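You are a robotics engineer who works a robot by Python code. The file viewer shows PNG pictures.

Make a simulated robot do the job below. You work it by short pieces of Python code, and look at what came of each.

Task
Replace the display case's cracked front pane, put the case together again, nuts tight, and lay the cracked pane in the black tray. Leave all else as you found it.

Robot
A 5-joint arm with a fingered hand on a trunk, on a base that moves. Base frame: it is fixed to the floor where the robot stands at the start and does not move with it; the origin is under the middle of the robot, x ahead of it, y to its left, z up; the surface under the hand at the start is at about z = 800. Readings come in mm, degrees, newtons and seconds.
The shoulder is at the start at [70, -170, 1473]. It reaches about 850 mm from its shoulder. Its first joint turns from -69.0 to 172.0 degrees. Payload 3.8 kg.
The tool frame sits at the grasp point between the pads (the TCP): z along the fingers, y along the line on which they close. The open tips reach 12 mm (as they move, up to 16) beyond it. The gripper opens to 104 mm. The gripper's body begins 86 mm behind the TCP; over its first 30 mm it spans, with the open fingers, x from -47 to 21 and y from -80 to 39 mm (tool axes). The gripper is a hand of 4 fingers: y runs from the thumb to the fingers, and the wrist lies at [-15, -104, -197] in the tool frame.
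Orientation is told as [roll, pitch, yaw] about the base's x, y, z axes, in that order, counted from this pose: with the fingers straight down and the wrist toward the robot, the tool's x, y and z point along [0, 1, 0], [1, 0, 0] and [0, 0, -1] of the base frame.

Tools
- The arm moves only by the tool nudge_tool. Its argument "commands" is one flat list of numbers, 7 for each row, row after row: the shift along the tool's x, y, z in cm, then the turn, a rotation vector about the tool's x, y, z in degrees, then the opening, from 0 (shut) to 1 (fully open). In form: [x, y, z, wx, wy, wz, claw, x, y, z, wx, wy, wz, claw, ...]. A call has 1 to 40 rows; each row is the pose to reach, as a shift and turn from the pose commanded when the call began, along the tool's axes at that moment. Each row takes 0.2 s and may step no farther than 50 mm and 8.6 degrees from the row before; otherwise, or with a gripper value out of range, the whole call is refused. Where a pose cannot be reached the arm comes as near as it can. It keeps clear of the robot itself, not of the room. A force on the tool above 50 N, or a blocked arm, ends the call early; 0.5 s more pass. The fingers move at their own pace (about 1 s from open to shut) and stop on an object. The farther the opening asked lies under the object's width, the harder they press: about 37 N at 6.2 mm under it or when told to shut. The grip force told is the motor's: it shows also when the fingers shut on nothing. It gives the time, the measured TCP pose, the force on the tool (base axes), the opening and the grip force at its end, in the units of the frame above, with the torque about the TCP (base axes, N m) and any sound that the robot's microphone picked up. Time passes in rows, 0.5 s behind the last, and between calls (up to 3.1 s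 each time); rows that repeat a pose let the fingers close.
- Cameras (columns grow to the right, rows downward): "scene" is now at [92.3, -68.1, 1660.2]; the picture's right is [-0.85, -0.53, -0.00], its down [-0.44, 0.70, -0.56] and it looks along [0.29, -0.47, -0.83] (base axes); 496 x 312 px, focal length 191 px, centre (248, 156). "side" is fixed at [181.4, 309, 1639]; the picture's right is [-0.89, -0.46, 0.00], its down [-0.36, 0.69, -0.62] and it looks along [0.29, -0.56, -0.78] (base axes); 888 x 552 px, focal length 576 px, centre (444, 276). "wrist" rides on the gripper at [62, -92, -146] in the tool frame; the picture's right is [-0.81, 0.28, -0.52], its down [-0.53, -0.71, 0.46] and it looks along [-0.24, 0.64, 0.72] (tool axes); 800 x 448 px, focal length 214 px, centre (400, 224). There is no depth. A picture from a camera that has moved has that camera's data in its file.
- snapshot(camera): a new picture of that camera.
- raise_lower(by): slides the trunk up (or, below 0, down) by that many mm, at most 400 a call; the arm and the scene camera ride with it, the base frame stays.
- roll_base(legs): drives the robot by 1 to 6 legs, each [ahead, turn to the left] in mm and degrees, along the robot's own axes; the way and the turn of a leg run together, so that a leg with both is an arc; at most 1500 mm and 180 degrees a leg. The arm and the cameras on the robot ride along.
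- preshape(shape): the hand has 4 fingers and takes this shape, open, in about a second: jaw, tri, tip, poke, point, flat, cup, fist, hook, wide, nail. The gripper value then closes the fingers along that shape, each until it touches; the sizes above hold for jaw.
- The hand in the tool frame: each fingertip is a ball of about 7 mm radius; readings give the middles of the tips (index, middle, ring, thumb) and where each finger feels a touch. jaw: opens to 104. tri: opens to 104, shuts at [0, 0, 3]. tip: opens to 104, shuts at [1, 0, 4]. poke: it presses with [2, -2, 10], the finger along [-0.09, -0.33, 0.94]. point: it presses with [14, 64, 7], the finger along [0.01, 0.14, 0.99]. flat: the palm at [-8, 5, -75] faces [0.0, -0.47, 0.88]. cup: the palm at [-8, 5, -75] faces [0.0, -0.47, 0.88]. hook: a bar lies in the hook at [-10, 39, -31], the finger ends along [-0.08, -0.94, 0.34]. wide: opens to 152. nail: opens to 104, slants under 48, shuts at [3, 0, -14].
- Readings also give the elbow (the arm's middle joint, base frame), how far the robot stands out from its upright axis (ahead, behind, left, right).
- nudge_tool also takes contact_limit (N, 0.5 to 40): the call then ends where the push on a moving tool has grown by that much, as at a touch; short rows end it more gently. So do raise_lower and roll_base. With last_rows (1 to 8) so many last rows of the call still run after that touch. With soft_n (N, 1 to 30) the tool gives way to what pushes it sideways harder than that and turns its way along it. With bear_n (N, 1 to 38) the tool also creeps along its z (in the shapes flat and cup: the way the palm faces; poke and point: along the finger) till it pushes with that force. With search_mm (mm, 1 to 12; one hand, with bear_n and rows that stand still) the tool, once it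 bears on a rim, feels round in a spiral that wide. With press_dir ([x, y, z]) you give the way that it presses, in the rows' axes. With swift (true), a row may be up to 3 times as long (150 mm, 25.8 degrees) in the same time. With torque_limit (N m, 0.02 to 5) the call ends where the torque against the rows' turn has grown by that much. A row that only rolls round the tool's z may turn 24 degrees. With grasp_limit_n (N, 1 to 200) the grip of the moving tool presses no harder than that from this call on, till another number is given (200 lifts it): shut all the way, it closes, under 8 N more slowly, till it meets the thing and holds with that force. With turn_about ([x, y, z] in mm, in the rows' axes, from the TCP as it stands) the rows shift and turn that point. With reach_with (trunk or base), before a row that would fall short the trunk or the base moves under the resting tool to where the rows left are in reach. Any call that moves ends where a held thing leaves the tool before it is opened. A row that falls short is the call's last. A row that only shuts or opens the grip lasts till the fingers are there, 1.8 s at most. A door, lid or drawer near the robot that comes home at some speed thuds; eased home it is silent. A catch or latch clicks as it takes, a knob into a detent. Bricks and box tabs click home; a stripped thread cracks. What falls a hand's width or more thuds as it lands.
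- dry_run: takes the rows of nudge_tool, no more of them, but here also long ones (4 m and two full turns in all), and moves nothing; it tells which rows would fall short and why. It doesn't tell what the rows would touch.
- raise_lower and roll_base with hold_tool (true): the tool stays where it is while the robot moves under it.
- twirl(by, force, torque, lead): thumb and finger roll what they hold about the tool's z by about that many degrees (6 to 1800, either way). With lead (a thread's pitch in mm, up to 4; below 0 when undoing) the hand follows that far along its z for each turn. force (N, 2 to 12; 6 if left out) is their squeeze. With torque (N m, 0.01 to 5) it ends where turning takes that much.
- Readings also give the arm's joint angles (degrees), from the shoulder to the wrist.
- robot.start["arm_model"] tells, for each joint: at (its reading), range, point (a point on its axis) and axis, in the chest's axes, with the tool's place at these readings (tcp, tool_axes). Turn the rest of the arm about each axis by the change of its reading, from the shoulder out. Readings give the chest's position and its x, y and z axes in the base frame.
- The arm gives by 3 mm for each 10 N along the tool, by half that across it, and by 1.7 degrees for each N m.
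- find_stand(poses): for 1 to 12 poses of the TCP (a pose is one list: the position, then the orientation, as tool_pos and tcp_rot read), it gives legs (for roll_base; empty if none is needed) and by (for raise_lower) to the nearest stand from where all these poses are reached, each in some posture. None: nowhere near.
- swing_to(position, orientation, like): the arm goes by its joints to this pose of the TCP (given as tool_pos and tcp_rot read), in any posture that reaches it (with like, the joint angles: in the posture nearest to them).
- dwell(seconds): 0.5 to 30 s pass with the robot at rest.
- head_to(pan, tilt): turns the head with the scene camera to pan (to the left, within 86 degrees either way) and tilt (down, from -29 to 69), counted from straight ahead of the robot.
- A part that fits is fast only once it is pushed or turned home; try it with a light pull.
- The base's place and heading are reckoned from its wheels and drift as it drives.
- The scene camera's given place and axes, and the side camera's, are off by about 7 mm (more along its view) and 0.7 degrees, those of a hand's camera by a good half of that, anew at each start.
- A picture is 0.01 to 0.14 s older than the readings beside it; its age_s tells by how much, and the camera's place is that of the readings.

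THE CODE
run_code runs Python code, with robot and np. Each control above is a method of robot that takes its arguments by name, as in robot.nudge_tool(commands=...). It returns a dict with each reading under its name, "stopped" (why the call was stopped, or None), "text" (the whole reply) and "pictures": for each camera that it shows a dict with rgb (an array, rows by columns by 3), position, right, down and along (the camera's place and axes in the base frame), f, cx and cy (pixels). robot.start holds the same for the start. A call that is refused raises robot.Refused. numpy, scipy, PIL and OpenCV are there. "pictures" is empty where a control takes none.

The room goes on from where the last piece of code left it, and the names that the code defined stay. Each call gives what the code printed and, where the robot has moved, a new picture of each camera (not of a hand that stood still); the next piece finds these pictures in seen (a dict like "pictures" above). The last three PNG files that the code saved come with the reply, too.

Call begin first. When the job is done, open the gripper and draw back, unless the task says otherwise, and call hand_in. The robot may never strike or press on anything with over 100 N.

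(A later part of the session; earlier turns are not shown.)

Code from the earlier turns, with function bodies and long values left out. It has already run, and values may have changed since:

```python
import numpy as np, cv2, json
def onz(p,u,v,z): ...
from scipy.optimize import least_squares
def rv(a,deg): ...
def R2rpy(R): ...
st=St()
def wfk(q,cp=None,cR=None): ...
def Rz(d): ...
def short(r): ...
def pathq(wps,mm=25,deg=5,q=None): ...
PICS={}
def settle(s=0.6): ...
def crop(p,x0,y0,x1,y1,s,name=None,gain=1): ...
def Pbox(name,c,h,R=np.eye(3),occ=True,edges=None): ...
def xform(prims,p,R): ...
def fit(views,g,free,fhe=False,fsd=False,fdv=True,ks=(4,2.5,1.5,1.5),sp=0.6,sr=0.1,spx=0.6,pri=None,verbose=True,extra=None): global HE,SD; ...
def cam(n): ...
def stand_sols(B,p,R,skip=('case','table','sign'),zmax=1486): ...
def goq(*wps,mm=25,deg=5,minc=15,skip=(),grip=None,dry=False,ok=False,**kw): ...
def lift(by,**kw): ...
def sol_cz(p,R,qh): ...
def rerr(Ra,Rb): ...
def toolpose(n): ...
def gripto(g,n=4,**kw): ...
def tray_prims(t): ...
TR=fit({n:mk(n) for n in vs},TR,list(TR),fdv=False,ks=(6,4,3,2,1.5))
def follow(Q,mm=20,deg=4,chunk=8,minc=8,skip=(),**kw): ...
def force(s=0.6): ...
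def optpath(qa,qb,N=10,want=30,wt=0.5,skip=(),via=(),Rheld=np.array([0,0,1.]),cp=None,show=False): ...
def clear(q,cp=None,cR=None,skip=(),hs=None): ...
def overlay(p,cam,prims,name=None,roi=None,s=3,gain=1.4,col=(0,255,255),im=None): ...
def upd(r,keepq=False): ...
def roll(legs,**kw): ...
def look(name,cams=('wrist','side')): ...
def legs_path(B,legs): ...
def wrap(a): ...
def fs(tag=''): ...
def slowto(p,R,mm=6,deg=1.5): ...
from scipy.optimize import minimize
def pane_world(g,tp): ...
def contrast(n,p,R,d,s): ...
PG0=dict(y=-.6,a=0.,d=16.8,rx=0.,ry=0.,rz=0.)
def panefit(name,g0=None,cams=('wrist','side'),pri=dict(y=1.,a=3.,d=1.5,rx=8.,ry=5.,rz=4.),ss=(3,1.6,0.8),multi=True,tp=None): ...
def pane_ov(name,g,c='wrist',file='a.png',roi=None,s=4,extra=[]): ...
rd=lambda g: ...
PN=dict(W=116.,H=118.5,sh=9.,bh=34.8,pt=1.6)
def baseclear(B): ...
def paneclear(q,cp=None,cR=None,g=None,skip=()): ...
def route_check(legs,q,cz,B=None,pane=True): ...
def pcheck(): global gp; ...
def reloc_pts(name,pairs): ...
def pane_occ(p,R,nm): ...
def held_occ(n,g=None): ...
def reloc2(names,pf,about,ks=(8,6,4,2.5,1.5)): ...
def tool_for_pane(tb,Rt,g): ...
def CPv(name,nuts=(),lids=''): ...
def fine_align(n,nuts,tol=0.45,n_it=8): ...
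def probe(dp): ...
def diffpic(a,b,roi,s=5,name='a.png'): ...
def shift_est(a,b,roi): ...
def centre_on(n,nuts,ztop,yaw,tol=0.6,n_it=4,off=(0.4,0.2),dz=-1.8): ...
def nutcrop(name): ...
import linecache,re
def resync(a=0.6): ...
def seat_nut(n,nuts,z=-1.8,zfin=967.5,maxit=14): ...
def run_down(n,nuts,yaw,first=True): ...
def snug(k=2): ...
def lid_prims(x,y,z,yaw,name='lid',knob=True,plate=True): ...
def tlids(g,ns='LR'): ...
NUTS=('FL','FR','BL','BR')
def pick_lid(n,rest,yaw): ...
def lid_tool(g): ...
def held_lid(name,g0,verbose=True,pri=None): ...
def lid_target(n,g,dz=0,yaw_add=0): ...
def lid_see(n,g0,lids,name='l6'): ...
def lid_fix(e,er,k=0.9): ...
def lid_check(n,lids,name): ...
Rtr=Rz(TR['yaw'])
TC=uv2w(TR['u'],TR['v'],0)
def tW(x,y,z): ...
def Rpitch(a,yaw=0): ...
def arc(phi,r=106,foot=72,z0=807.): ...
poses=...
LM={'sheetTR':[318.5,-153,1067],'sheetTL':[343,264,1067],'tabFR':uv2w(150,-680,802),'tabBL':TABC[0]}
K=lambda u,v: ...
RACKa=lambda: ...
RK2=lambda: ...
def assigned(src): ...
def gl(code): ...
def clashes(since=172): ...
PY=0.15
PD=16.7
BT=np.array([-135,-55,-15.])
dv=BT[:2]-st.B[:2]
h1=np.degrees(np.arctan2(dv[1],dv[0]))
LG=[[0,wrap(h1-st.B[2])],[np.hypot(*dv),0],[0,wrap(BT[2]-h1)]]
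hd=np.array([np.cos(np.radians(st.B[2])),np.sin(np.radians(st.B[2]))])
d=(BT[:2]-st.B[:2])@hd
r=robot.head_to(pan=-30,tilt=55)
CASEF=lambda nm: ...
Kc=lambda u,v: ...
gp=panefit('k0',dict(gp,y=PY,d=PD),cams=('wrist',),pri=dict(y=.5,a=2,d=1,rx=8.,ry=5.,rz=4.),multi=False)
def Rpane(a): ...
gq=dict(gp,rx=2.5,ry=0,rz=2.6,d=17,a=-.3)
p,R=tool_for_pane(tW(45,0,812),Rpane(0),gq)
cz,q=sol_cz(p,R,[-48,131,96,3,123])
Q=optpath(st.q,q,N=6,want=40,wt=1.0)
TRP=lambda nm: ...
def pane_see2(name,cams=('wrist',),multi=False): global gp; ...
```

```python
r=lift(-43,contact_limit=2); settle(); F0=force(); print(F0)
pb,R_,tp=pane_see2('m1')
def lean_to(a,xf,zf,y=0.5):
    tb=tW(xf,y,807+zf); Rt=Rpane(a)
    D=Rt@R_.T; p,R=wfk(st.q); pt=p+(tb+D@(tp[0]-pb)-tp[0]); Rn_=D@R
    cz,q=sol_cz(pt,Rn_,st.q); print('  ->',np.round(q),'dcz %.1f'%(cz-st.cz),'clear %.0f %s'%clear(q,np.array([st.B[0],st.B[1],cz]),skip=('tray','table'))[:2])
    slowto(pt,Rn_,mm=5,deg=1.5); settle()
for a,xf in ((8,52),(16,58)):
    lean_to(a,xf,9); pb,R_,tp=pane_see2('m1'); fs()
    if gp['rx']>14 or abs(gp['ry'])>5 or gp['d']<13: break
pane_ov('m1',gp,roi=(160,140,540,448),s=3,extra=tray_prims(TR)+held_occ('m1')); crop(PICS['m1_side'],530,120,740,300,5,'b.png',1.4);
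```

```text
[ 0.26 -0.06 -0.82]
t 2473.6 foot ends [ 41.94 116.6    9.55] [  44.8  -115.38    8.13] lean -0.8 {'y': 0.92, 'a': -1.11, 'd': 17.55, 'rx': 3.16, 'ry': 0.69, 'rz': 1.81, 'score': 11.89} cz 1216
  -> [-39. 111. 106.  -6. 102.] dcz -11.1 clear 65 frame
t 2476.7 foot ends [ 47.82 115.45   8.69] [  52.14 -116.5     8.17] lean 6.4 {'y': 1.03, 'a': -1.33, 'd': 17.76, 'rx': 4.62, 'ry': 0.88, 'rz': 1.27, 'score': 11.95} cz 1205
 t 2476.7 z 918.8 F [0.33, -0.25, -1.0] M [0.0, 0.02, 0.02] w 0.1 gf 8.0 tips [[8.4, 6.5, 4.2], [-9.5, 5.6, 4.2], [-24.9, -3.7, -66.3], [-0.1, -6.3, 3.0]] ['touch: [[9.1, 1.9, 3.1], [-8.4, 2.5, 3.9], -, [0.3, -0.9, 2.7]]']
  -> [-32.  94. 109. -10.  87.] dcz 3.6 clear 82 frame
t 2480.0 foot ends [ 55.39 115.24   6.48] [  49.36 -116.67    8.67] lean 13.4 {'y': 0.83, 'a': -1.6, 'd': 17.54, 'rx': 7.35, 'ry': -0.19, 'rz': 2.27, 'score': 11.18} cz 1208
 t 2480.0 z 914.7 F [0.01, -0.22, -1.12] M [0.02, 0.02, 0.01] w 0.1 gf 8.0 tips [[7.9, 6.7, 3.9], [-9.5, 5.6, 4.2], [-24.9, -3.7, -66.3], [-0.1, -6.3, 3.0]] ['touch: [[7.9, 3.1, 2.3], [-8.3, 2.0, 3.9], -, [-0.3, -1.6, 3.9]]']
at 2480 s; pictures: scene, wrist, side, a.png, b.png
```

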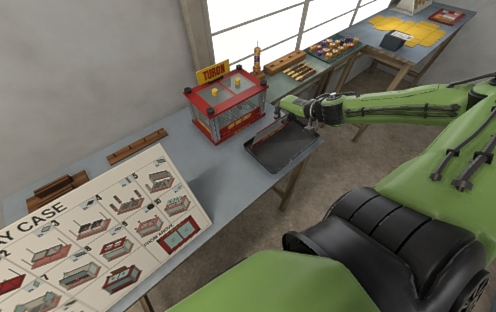

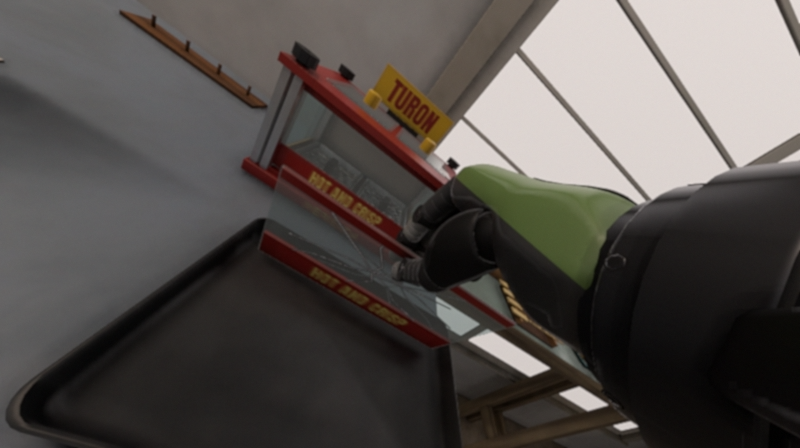

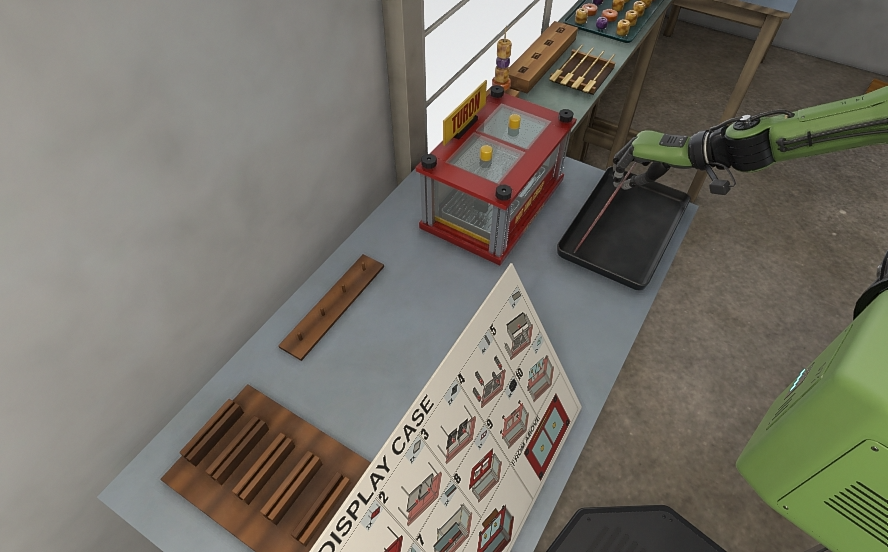

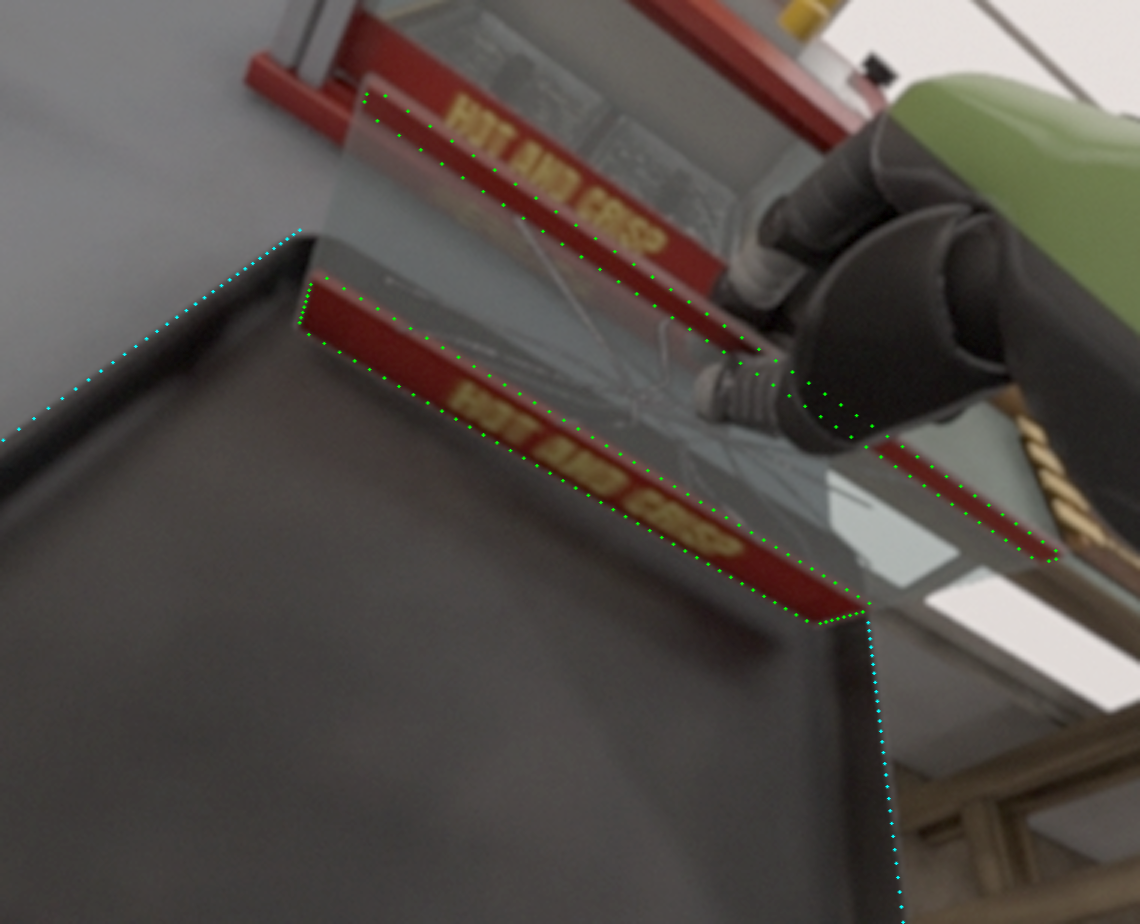

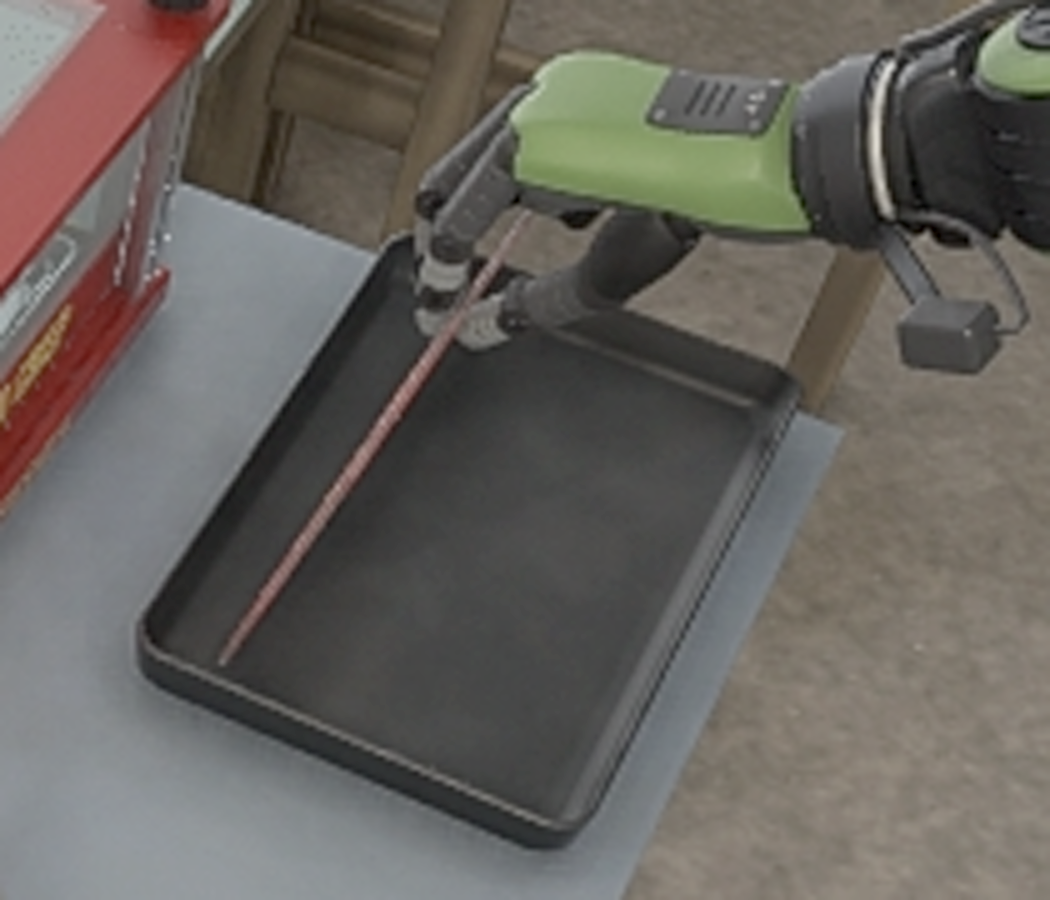

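```python
lean_to(17,70,7,y=1.5); pb,R_,tp=pane_see2('m1'); fs()
e=[Rtr.T@(pb+R_@[0,y,0]-tW(0,0,807)) for y in(116,-116)]
if abs(e[0][0]-e[1][0])>5 or abs((e[0][0]+e[1][0])/2-69)>3:
    zz=Rtr.T@R_[:,2]; lean_to(np.degrees(np.arctan2(-zz[0],zz[2])),69.5,6,y=1.5); pb,R_,tp=pane_see2('m1')
F0=force(); print(F0)
for i in range(8):
    lift(-1.5); F=force()-F0; pb,R_,tp=pane_see2('m2'); print('   F',F)
    if F[2]>0.7: break
fs()
pane_ov('m2',gp,roi=(160,140,540,448),s=3,extra=tray_prims(TR)+held_occ('m2')); crop(PICS['m2_side'],530,120,740,300,5,'b.png',1.4);
```

```text
-> [-29.  92. 109.  -7.  86.] dcz -19.7 clear 74 frame
t 2483.0 foot ends [ 67.24 115.69   6.72] [  68.01 -116.31    7.32] lean 15.6 {'y': 0.89, 'a': -1.79, 'd': 17.56, 'rx': 8.4, 'ry': -0.18, 'rz': 2.03, 'score': 11.76} cz 1188
 t 2483.0 z 913.8 F [-0.36, -0.18, -0.63] M [0.02, 0.01, -0.02] w 0.1 gf 8.1 tips [[7.9, 6.7, 3.9], [-9.5, 5.6, 4.2], [-24.9, -3.7, -66.3], [-0.1, -6.3, 3.0]] ['touch: [[7.7, 3.0, 2.9], [-7.6, 1.5, 4.5], -, [0.0, -1.2, 4.3]]']
[ 0.12  0.1  -1.07]
t 2484.9 foot ends [ 67.82 115.57   4.91] [  68.54 -116.43    5.74] lean 15.6 {'y': 0.91, 'a': -1.68, 'd': 17.58, 'rx': 8.4, 'ry': -0.24, 'rz': 2.03, 'score': 11.45} cz 1188
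   F [-0.21 -0.36  0.01]
t 2486.0 foot ends [ 67.18 116.34   3.84] [  65.82 -115.66    3.68] lean 15.5 {'y': 0.95, 'a': -1.37, 'd': 17.61, 'rx': 8.5, 'ry': -0.17, 'rz': 2.55, 'score': 11.1} cz 1186
   F [ 0.01 -0.08  0.21]
t 2487.1 foot ends [ 67.76 116.6    2.6 ] [  66.12 -115.39    2.6 ] lean 15.5 {'y': 0.97, 'a': -1.37, 'd': 17.61, 'rx': 8.54, 'ry': -0.19, 'rz': 2.59, 'score': 10.88} cz 1185
   F [-0.12 -0.34  0.16]
t 2488.1 foot ends [ 67.96 116.21   0.88] [  65.91 -115.78    1.11] lean 15.5 {'y': 0.98, 'a': -1.33, 'd': 17.49, 'rx': 8.58, 'ry': -0.24, 'rz': 2.67, 'score': 10.3} cz 1183
   F [-0.07  0.18 -0.31]
t 2489.4 foot ends [ 68.16 116.32   0.28] [  67.99 -115.68    0.12] lean 16.2 {'y': 0.96, 'a': -1.71, 'd': 17.58, 'rx': 7.88, 'ry': -0.03, 'rz': 2.27, 'score': 10.07} cz 1182
   F [-0.29  0.28  0.5 ]
t 2490.6 foot ends [ 69.87 116.71   0.06] [  69.77 -115.29   -0.03] lean 16.7 {'y': 1.05, 'a': -1.73, 'd': 17.89, 'rx': 7.42, 'ry': -0.05, 'rz': 2.31, 'score': 10.04} cz 1180
   F [-0.9  -0.2   3.55]
 t 2490.6 z 906.2 F [-0.78, -0.1, 2.48] M [-0.02, 0.02, 0.0] w 0.1 gf 8.0 tips [[7.9, 6.7, 3.9], [-9.5, 5.6, 4.2], [-24.9, -3.7, -66.3], [0.1, -6.0, 2.9]] ['touch: [[8.0, 3.4, 2.9], [-8.1, 2.1, 4.3], -, [0.2, -1.0, 3.9]]']
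at 2491 s; pictures: scene, wrist, side, a.png, b.png
```

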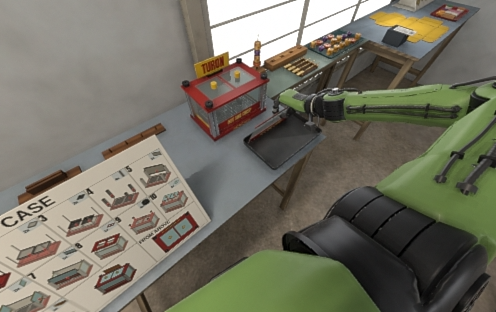

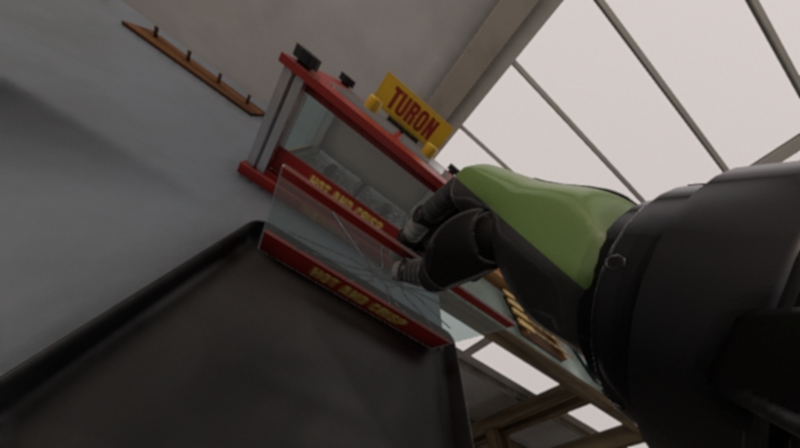

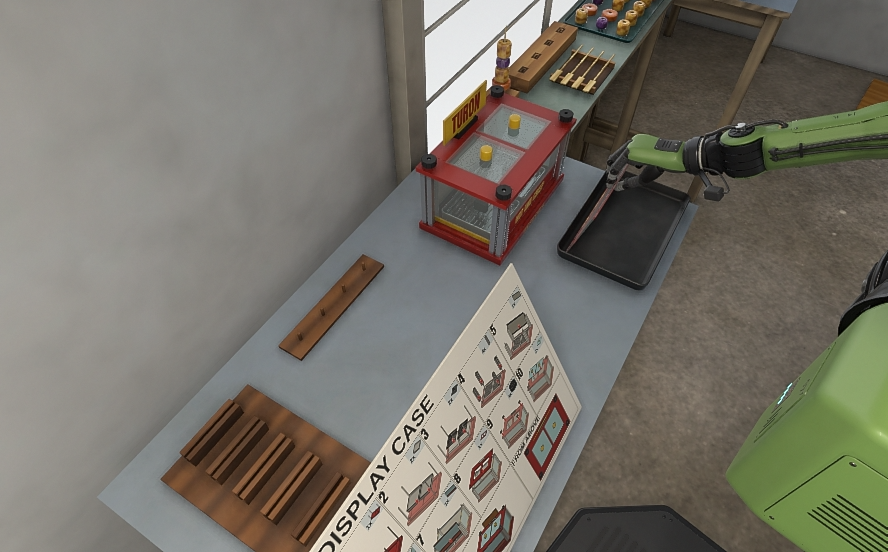

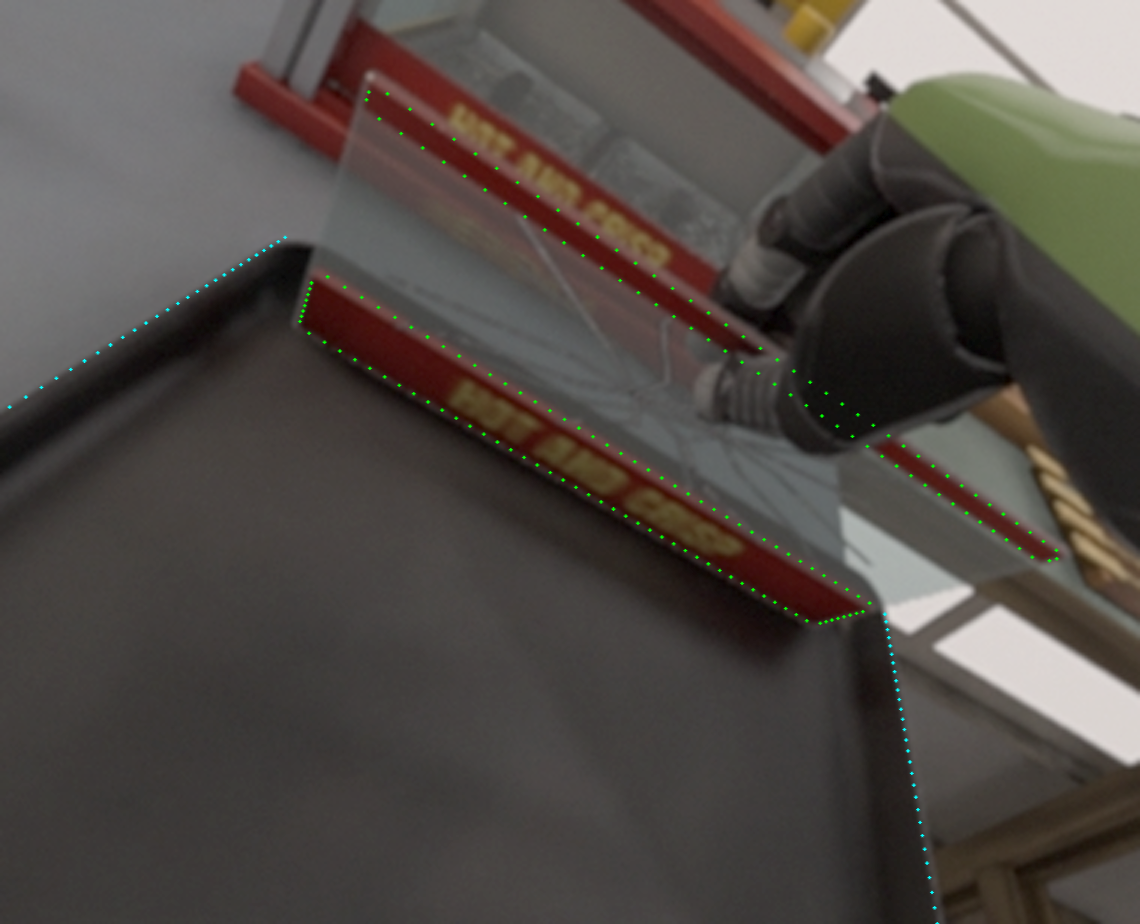

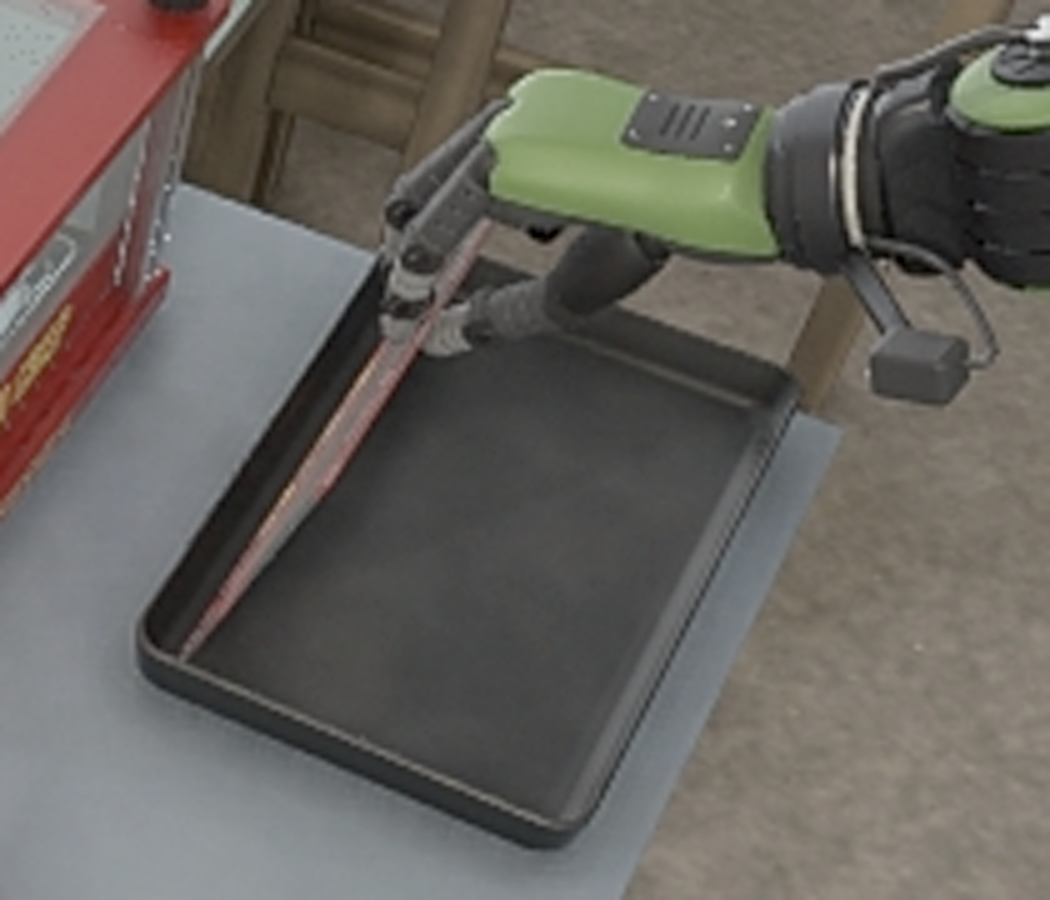

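```python
lift(0.6); settle(); fs()
PL=dict(xf=69.8,yf=0.7,yaw=0.,lean=16.7)
def pl_pose(g):
    R=Rtr@Rz(g['yaw'])@rv([0,1,0],-g['lean']); f=tW(g['xf'],g['yf'],807)+R@[1.6,0,0]; return f+R@[0,0,PN['H']],R
def thumb_xz(tp=None):
    p,R=tp or wfk(st.q); return Rtr.T@(p+R@np.array(st.r['fingertips'][3])-tW(0,0,807))
def pl_see(name,guess=None,cams=('wrist',),show=True):
    global PL
    look(name,('wrist','side')); n=name+'_wrist'; pr=TRP(n); g=dict(PL); g.update(guess or {})
    fit({n:lambda _:pr+pane_occ(*pl_pose(g),'held')},{},[],ks=(3,2,1.5),sp=.8,sr=.1,verbose=False)
    ks=list(g); x0=np.array([g[k] for k in ks]); sg=np.array([4,2,1.5,4.])
    def cost(x,s):
        p,R=pl_pose(dict(zip(ks,x))); return -sum(contrast(name+'_'+c,p,R,PN,s) for c in cams)+0.15*(((x-x0)/sg)**2).sum()
    x=x0
    for s in (3,1.6,.8):
        for c in cams: PICS[name+'_'+c]['_v']=None
        r=minimize(cost,x,args=(s,),method='Powell',options=dict(xtol=.02,ftol=1e-4,direc=np.diag(np.minimum(sg,2)*.3))); x=r.x
    PL=dict(zip(ks,map(float,x))); T=thumb_xz(toolpose(n)); a=np.radians(PL['lean']); rel=T[[0,2]]-[PL['xf'],0]
    print('t',st.r['time_s'],rd(PL),'score %.1f'%-r.fun,'thumb',T,'along %.1f under %.1f'%(rel@[-np.sin(a),np.cos(a)],rel@[-np.cos(a),-np.sin(a)]),'w',st.r['width'],[s for s in short(st.r) if 'mean' not in s])
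    if show:
        pp=xform([Pbox('p',[0,0,-PN['H']/2],[PN['pt'],PN['W'],PN['H']/2],occ=False,edges='sil')],*pl_pose(PL))
        overlay(PICS[n],cam(n),pp,'a.png',(200,140,560,420),3.2,gain=1.7); overlay(PICS[name+'_side'],cam(name+'_side'),pp,'b.png',(540,130,740,300),5.5,gain=1.5)
    return T
pl_see('m3',show=False)
gripto(0.15,3); settle(); pl_see('m3',dict(lean=PL['lean']+4),show=False)
gripto(0.48,7); settle(); T=pl_see('m3',dict(lean=PL['lean']+9.5)); fs()
```

```text
t 2491.7 z 906.4 F [-0.57, -0.01, 1.86] M [-0.01, 0.01, 0.03] w 0.1 gf 7.9 tips [[7.9, 6.7, 3.9], [-9.5, 5.6, 4.2], [-24.9, -3.7, -66.3], [0.1, -6.0, 2.9]] ['touch: [[8.1, 2.5, 3.7], [-7.9, 2.9, 3.5], -, [-0.2, -0.9, 3.8]]']
t 2491.7 {'xf': 68.09, 'yf': 0.76, 'yaw': -0.07, 'lean': 16.54} score 9.9 thumb [34.65  2.19 93.98] along 99.6 under 5.3 w 0.1 ['touch: [[8.1, 2.5, 3.7], [-7.9, 2.9, 3.5], -, [-0.2, -0.9, 3.8]]']
t 2494.1 {'xf': 68.04, 'yf': 0.95, 'yaw': -0.14, 'lean': 20.89} score 9.7 thumb [25.1   1.54 89.36] along 98.8 under 8.2 w 16.1 []
t 2497.7 {'xf': 67.66, 'yf': 0.35, 'yaw': 0.16, 'lean': 30.72} score 8.8 thumb [10.41  0.55 82.7 ] along 100.3 under 7.0 w 49.2 []
 t 2497.7 z 905.7 F [-0.02, -0.18, -0.22] M [0.03, -0.04, 0.02] w 49.2 gf 0.0 tips [[8.4, 31.4, 4.4], [-9.0, 32.0, 4.0], [-24.8, -6.9, -56.4], [-0.4, -32.6, 2.7]] []
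at 2498 s; pictures: scene, wrist, side, a.png, b.png
```

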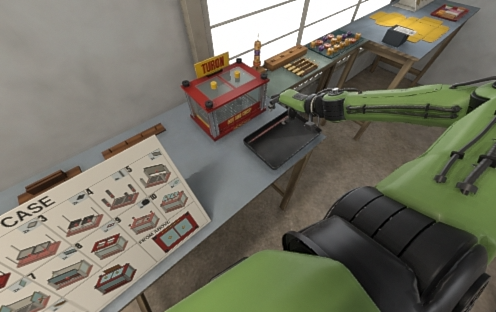

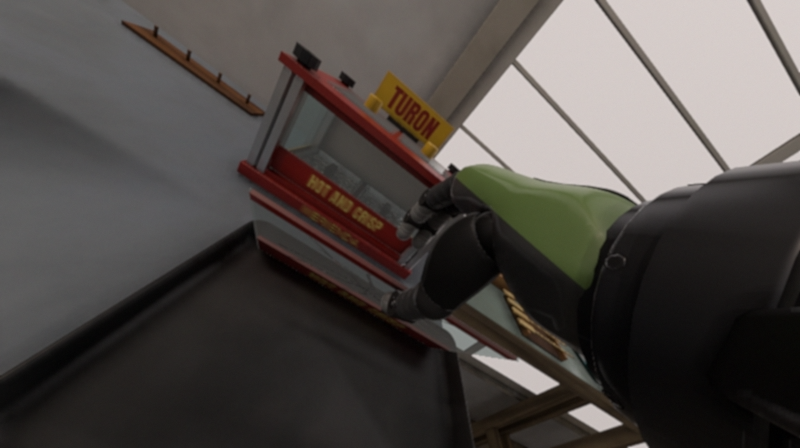

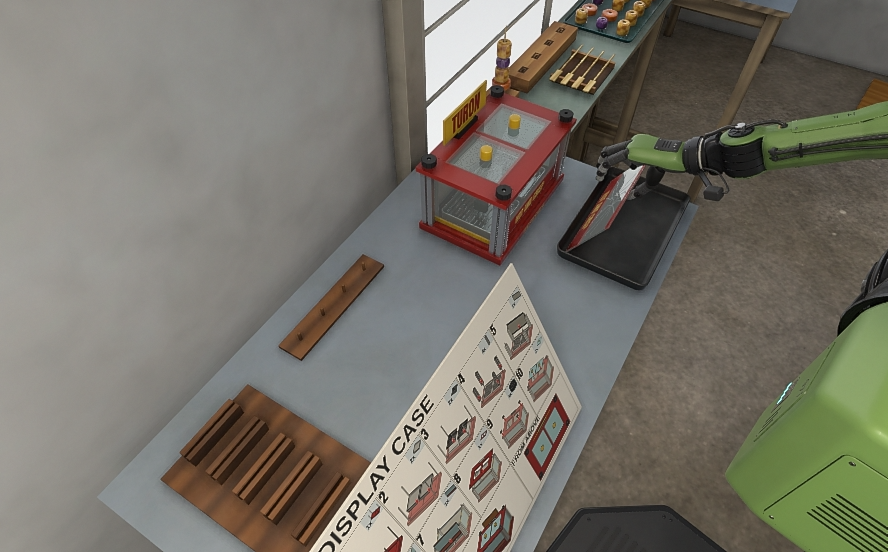

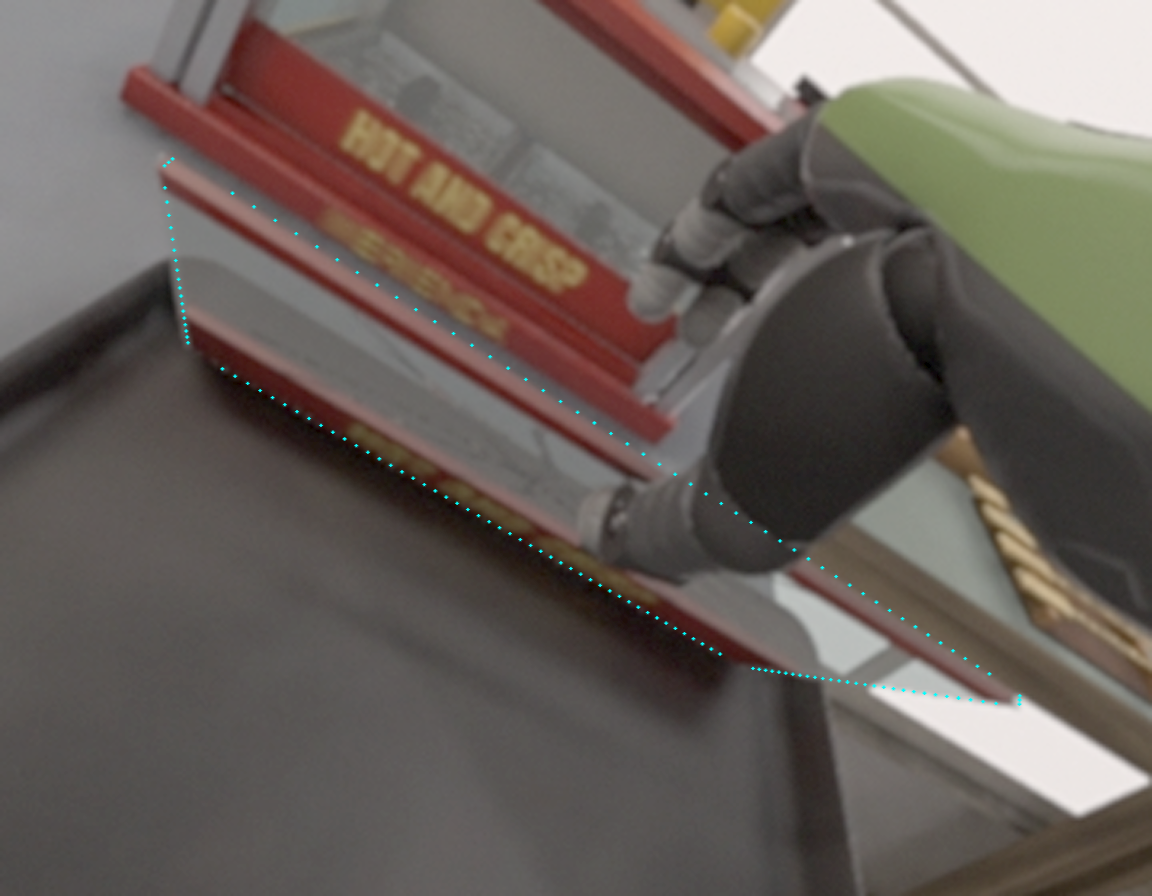

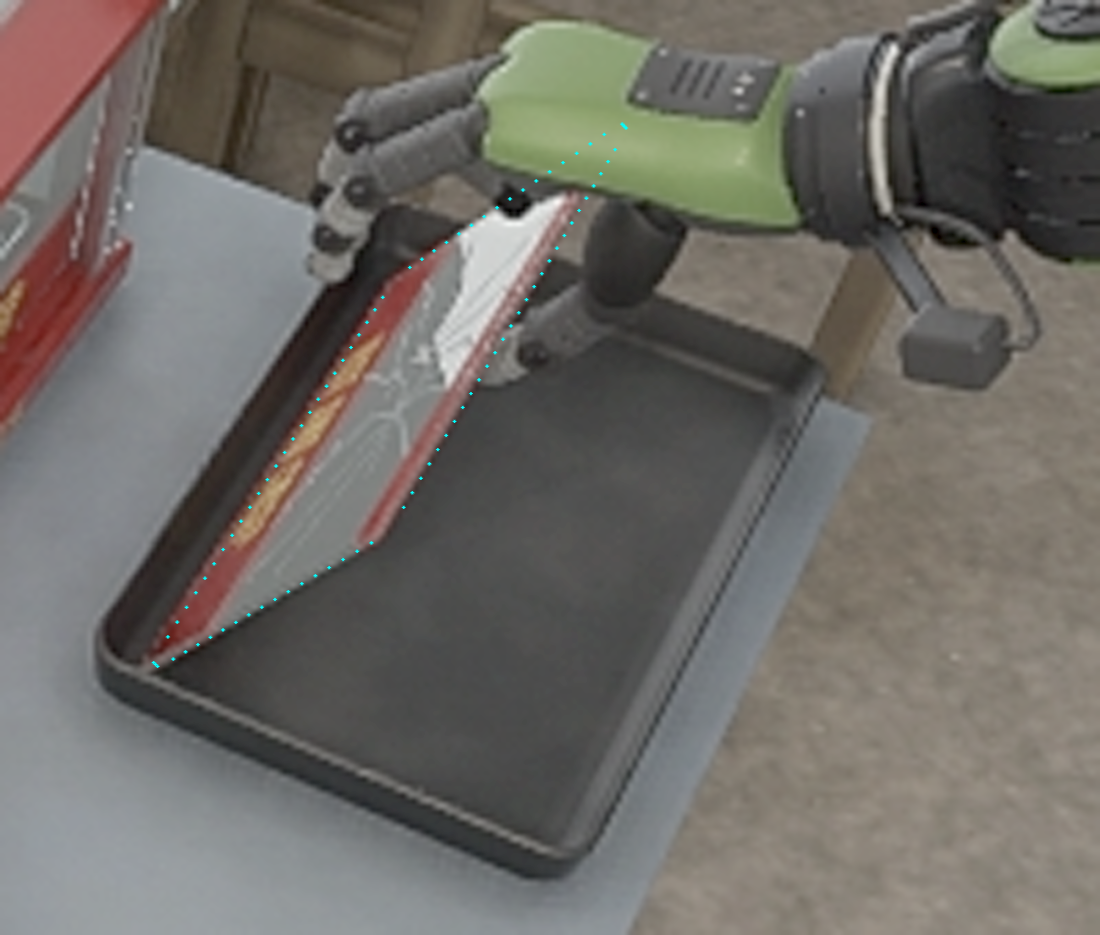

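```python
TH=np.array([-0.3,-32.5,2.8]); Rref=wfk(st.q)[1].copy(); print(R2rpy(Rref))
def thumb_to(Tt,Tnow,R=None,mm=3.5,dry=False):
    p,Rc_=wfk(st.q); tg=p+Rc_@TH+Rtr@(np.array(Tt)-Tnow); R=Rref if R is None else R
    def f(q):
        a,b=wfk(q); return np.r_[a+b@TH-tg,rerr(b,R)*0.25]
    q=least_squares(f,st.q).x; print('   q',np.round(q),'res',np.round(f(q)*[1,1,1,4,4,4],1),'clear %.0f %s'%clear(q,skip=('tray','table'))[:2])
    if not dry: goq(q,minc=-1e3,mm=mm,deg=1.2); settle()
def Tarc(a,rho=101,xf=None):
    xf=PL['xf'] if xf is None else xf; r_=np.radians(a); return np.array([xf-rho*np.sin(r_)-7*np.cos(r_),0.5,rho*np.cos(r_)-7*np.sin(r_)])
for a in (45,60,75,81): thumb_to(Tarc(a),T,dry=True)
for a in (37,43,49,55):
    thumb_to(Tarc(a,xf=68),T); T=pl_see('m4',dict(lean=PL['lean']+6),cams=('wrist','side'),show=(a==55))
```

```text
[ -0.57 -24.44  -1.6 ]
   q [-33.  96. 103.   5.  90.] res [ 0.4 -0.  -0.3  4.8  5.   5.3] clear 86 case
   q [-35.  94. 103.   4.  87.] res [ 0.4 -0.  -0.3  4.4  6.   4.8] clear 99 case
   q [-34.  85. 106.  -4.  77.] res [ 0.1 -0.  -0.1  0.6  3.1  0.8] clear 112 case
   q [-32.  80. 106.  -4.  72.] res [ 0.  -0.  -0.   0.2  0.7  0.2] clear 117 case
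   q [-32.  97. 106.  -2.  90.] res [ 0.3 -0.  -0.2  2.1  3.9  2.6] clear 77 frame
t 2499.8 {'xf': 72.64, 'yf': -0.62, 'yaw': -0.93, 'lean': 35.13} score 3.9 thumb [ 1.61  1.11 76.03] along 103.1 under 14.3 w 49.6 ['touch: [-, -, -, [-1.6, -26.7, -3.7]]']
   q [-33.  96. 104.   3.  90.] res [ 0.4 -0.  -0.2  4.1  4.7  4.6] clear 83 case
t 2501.8 {'xf': 73.86, 'yf': -1.35, 'yaw': -0.16, 'lean': 40.44} score 5.9 thumb [-5.07  0.35 69.07] along 103.8 under 15.3 w 49.9 ['touch: [-, -, -, [-1.0, -29.5, -7.2]]']
   q [-34.  96. 103.   6.  89.] res [ 0.4 -0.1 -0.3  5.2  5.3  5.7] clear 90 case
t 2503.7 {'xf': 81.54, 'yf': -0.45, 'yaw': 0.8, 'lean': 48.21} score 4.9 thumb [-12.55   1.57  59.93] along 110.1 under 18.0 w 49.3 ['touch: [-, -, -, [-0.9, -29.3, -7.4]]']
   q [-34.  95. 102.   6.  88.] res [ 0.4 -0.1 -0.3  5.4  5.6  5.8] clear 95 case
t 2505.3 {'xf': 87.19, 'yf': 2.6, 'yaw': 0.42, 'lean': 57.2} score 12.3 thumb [-17.69  -0.43  53.49] along 117.1 under 11.9 w 50.0 ['touch: [-, -, -, [-0.4, -29.1, -7.1]]']
at 2505 s; pictures: scene, wrist, side, a.png, b.png
```

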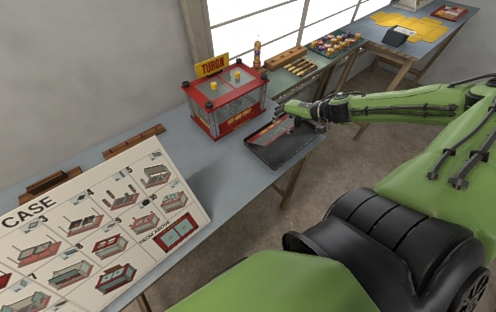

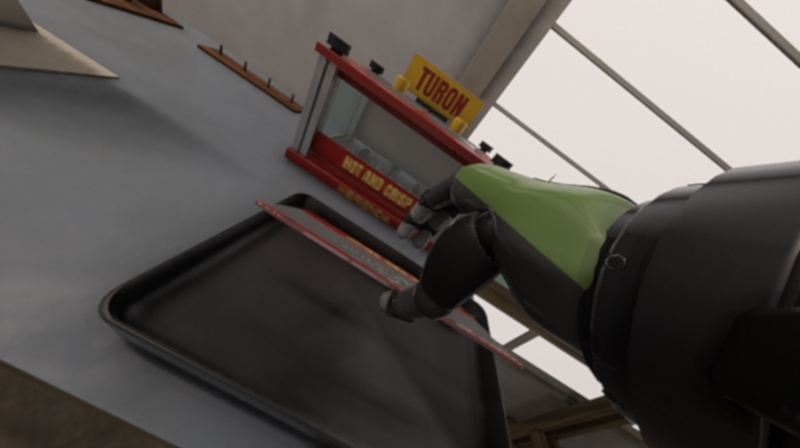

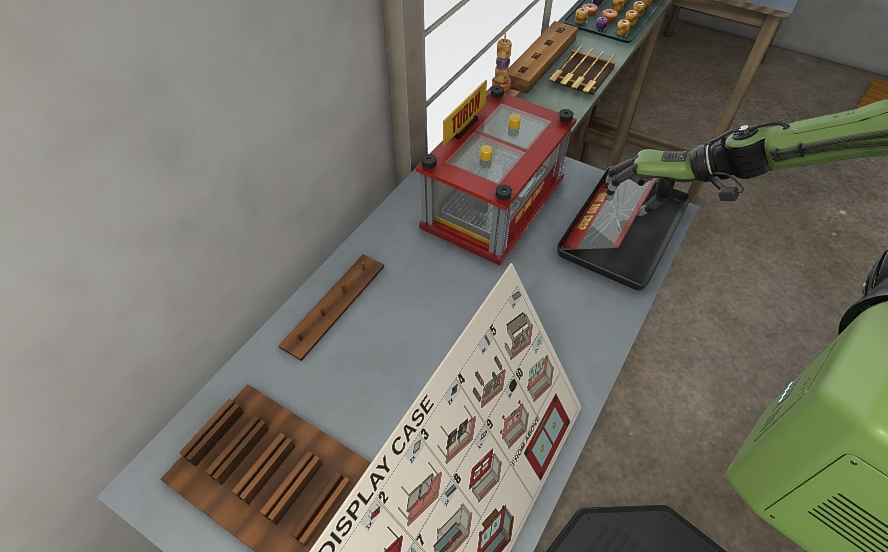

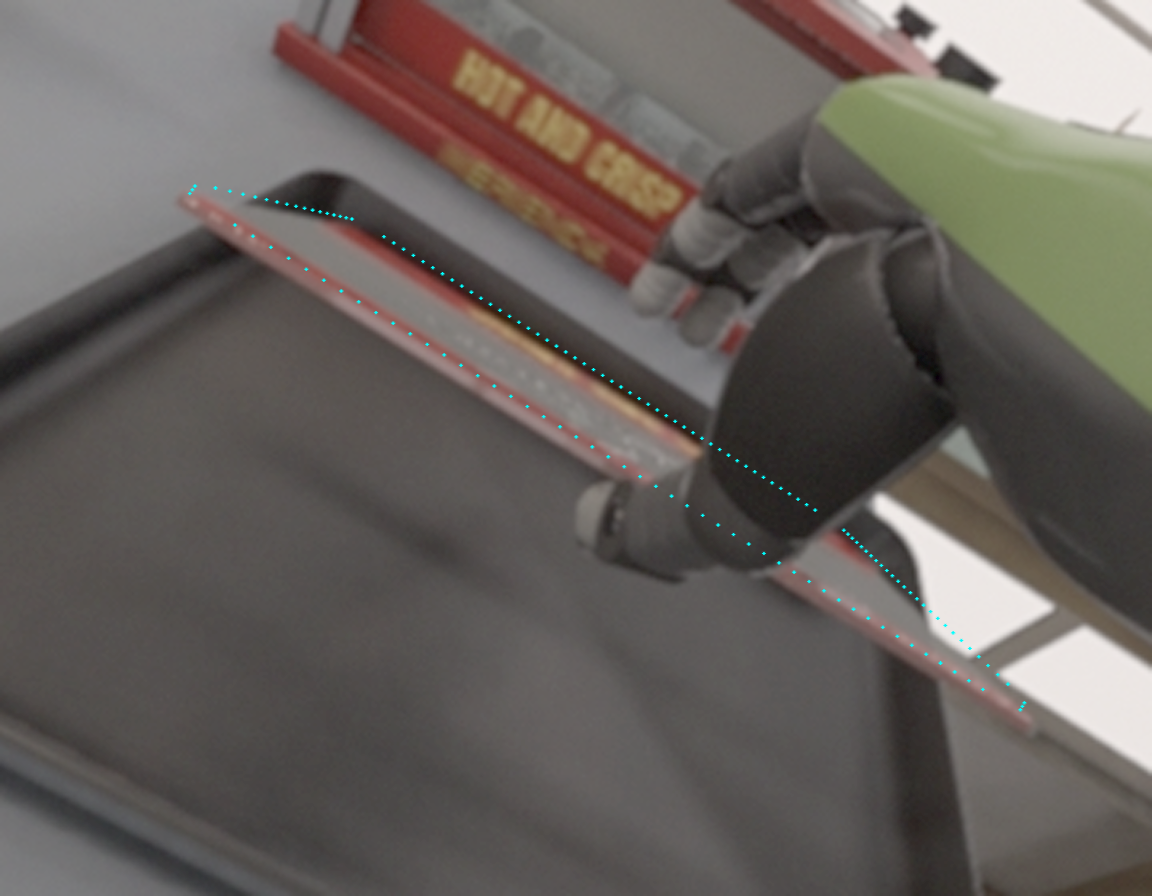

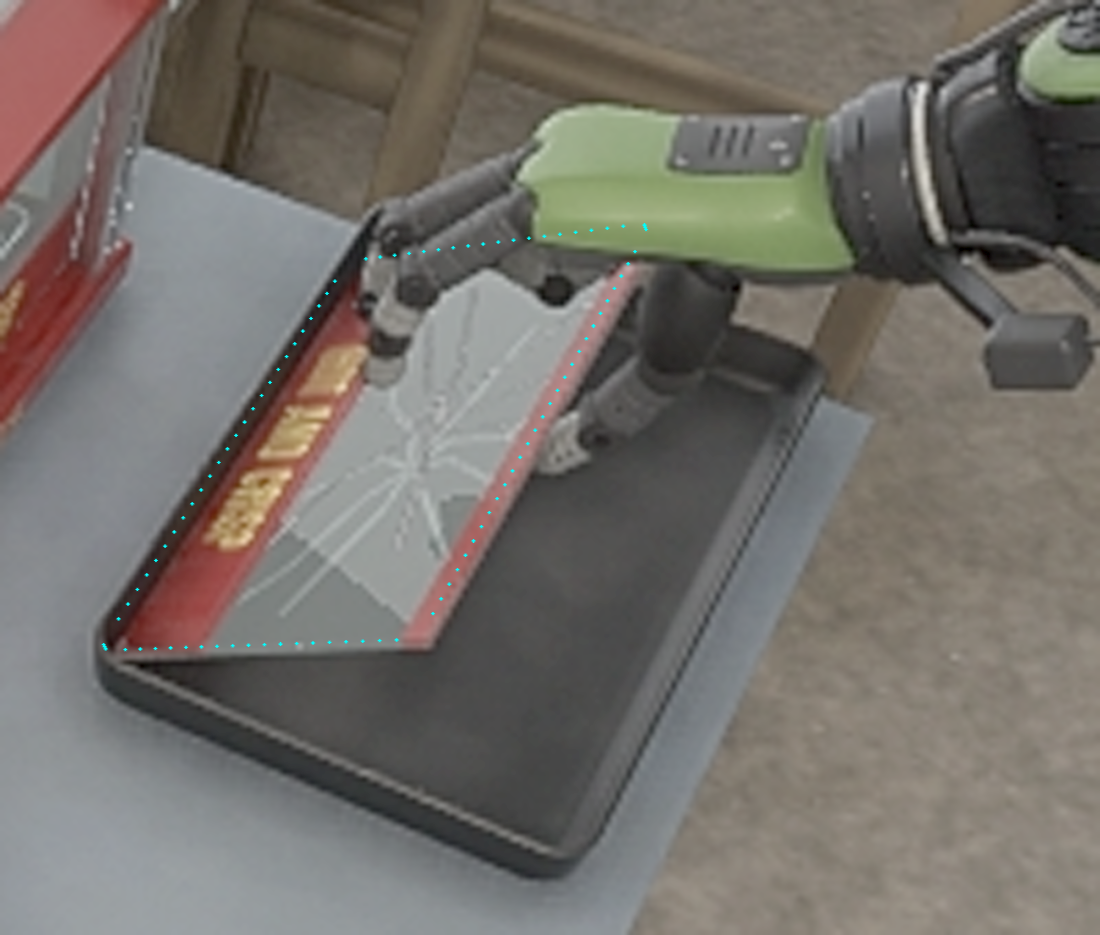

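```python
def ttouch(n=3):
    out=[]
    for i in range(n):
        settle(0.5); l=[s for s in st.r['text'].split('\n') if s.startswith('touch')]
        m=re.search(r'\[([-\d.]+), ([-\d.]+), ([-\d.]+)\]\]$',l[0]) if l else None
        if m: out.append([float(x) for x in m.groups()])
    return (np.mean(out,0) if out else None),(l[0] if l else '')
def edge_state(name='m5'):
    c,l=ttouch(); look(name,('wrist','side')); n=name+'_wrist'; pr=TRP(n)
    fit({n:lambda _:pr+pane_occ(*pl_pose(PL),'held')},{},[],ks=(3,2,1.5),sp=.8,sr=.1,verbose=False); tp=toolpose(n); T=thumb_xz(tp)
    if c is None: print('no touch; thumb',T); return None,T
    E=Rtr.T@(tp[0]+tp[1]@c-tW(0,0,807)); xf=E[0]+np.sqrt(118.2**2-E[2]**2); lean=np.degrees(np.arccos(E[2]/118.2))
    PL.update(xf=xf,lean=lean,yaw=0,yf=0.5)
    print('t',st.r['time_s'],'touch',c,'edge',E,'foot %.1f lean %.1f'%(xf,lean),'thumb',T,'F',st.r['mean force'],l[:34]); return (c,E),T
cs=cam('m4_side'); print(Rtr.T@(onz(cs,540+122/5.5,130+655/5.5,807)-tW(0,0,807)))
s_,T=edge_state()
for a in (63,69,75):
    c,E=s_; r_=np.radians(a); rho=118.2+np.clip((-7.5-c[2])*0.4,-2,1)
    Et=np.array([min(PL['xf'],80)-rho*np.sin(r_),E[1],rho*np.cos(r_)])
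    Tt=T+(Et-E); Tt[1]=0.5
    thumb_to(Tt,T); s_,T=edge_state()
    if s_ is None or s_[0][2]>-2 or np.abs(st.r['mean force']).max()>2.5: break
crop(PICS['m5_wrist'],200,140,560,420,3.2,'a.png',1.7); crop(PICS['m5_side'],540,130,740,300,5.5,'b.png',1.5);
```

```text
[ 80.73 117.71   0.  ]
t 2506.8 touch [ -0.67 -29.4   -7.17] edge [-17.72  -1.5   63.9 ] foot 81.7 lean 57.3 thumb [-17.7   -0.37  53.59] F [-0.14, -0.11, -0.28] touch: [-, -, -, [-0.9, -29.4, -7.
   q [-35.  94. 102.   5.  87.] res [ 0.4 -0.  -0.3  5.1  6.1  5.5] clear 102 case
t 2510.1 touch [ -0.47 -27.9   -6.57] edge [-23.54  -0.5   52.18] foot 82.5 lean 63.8 thumb [-25.36   0.62  41.64] F [-0.5, -0.1, -0.31] touch: [-, -, -, [-0.5, -27.9, -6.
   q [-36.  92. 103.   3.  85.] res [ 0.4 -0.  -0.3  4.2  6.5  4.6] clear 108 case
t 2513.7 touch [ -0.13 -27.97  -4.07] edge [-29.59   0.49  39.97] foot 81.6 lean 70.2 thumb [-32.69   1.15  31.31] F [-0.77, -0.04, -0.37] touch: [-, -, -, [-1.1, -28.0, -3.
   q [-36.  89. 106.  -2.  81.] res [ 0.3 -0.  -0.2  1.6  5.6  1.9] clear 112 case
t 2517.0 touch [  0.03 -27.    -0.9 ] edge [-32.1    0.11  26.7 ] foot 83.0 lean 76.9 thumb [-36.94   0.11  20.66] F [-0.5, 0.09, -0.11] touch: [-, -, -, [-0.7, -27.3, -1.
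at 2517 s; pictures: scene, wrist, side, a.png, b.png
```

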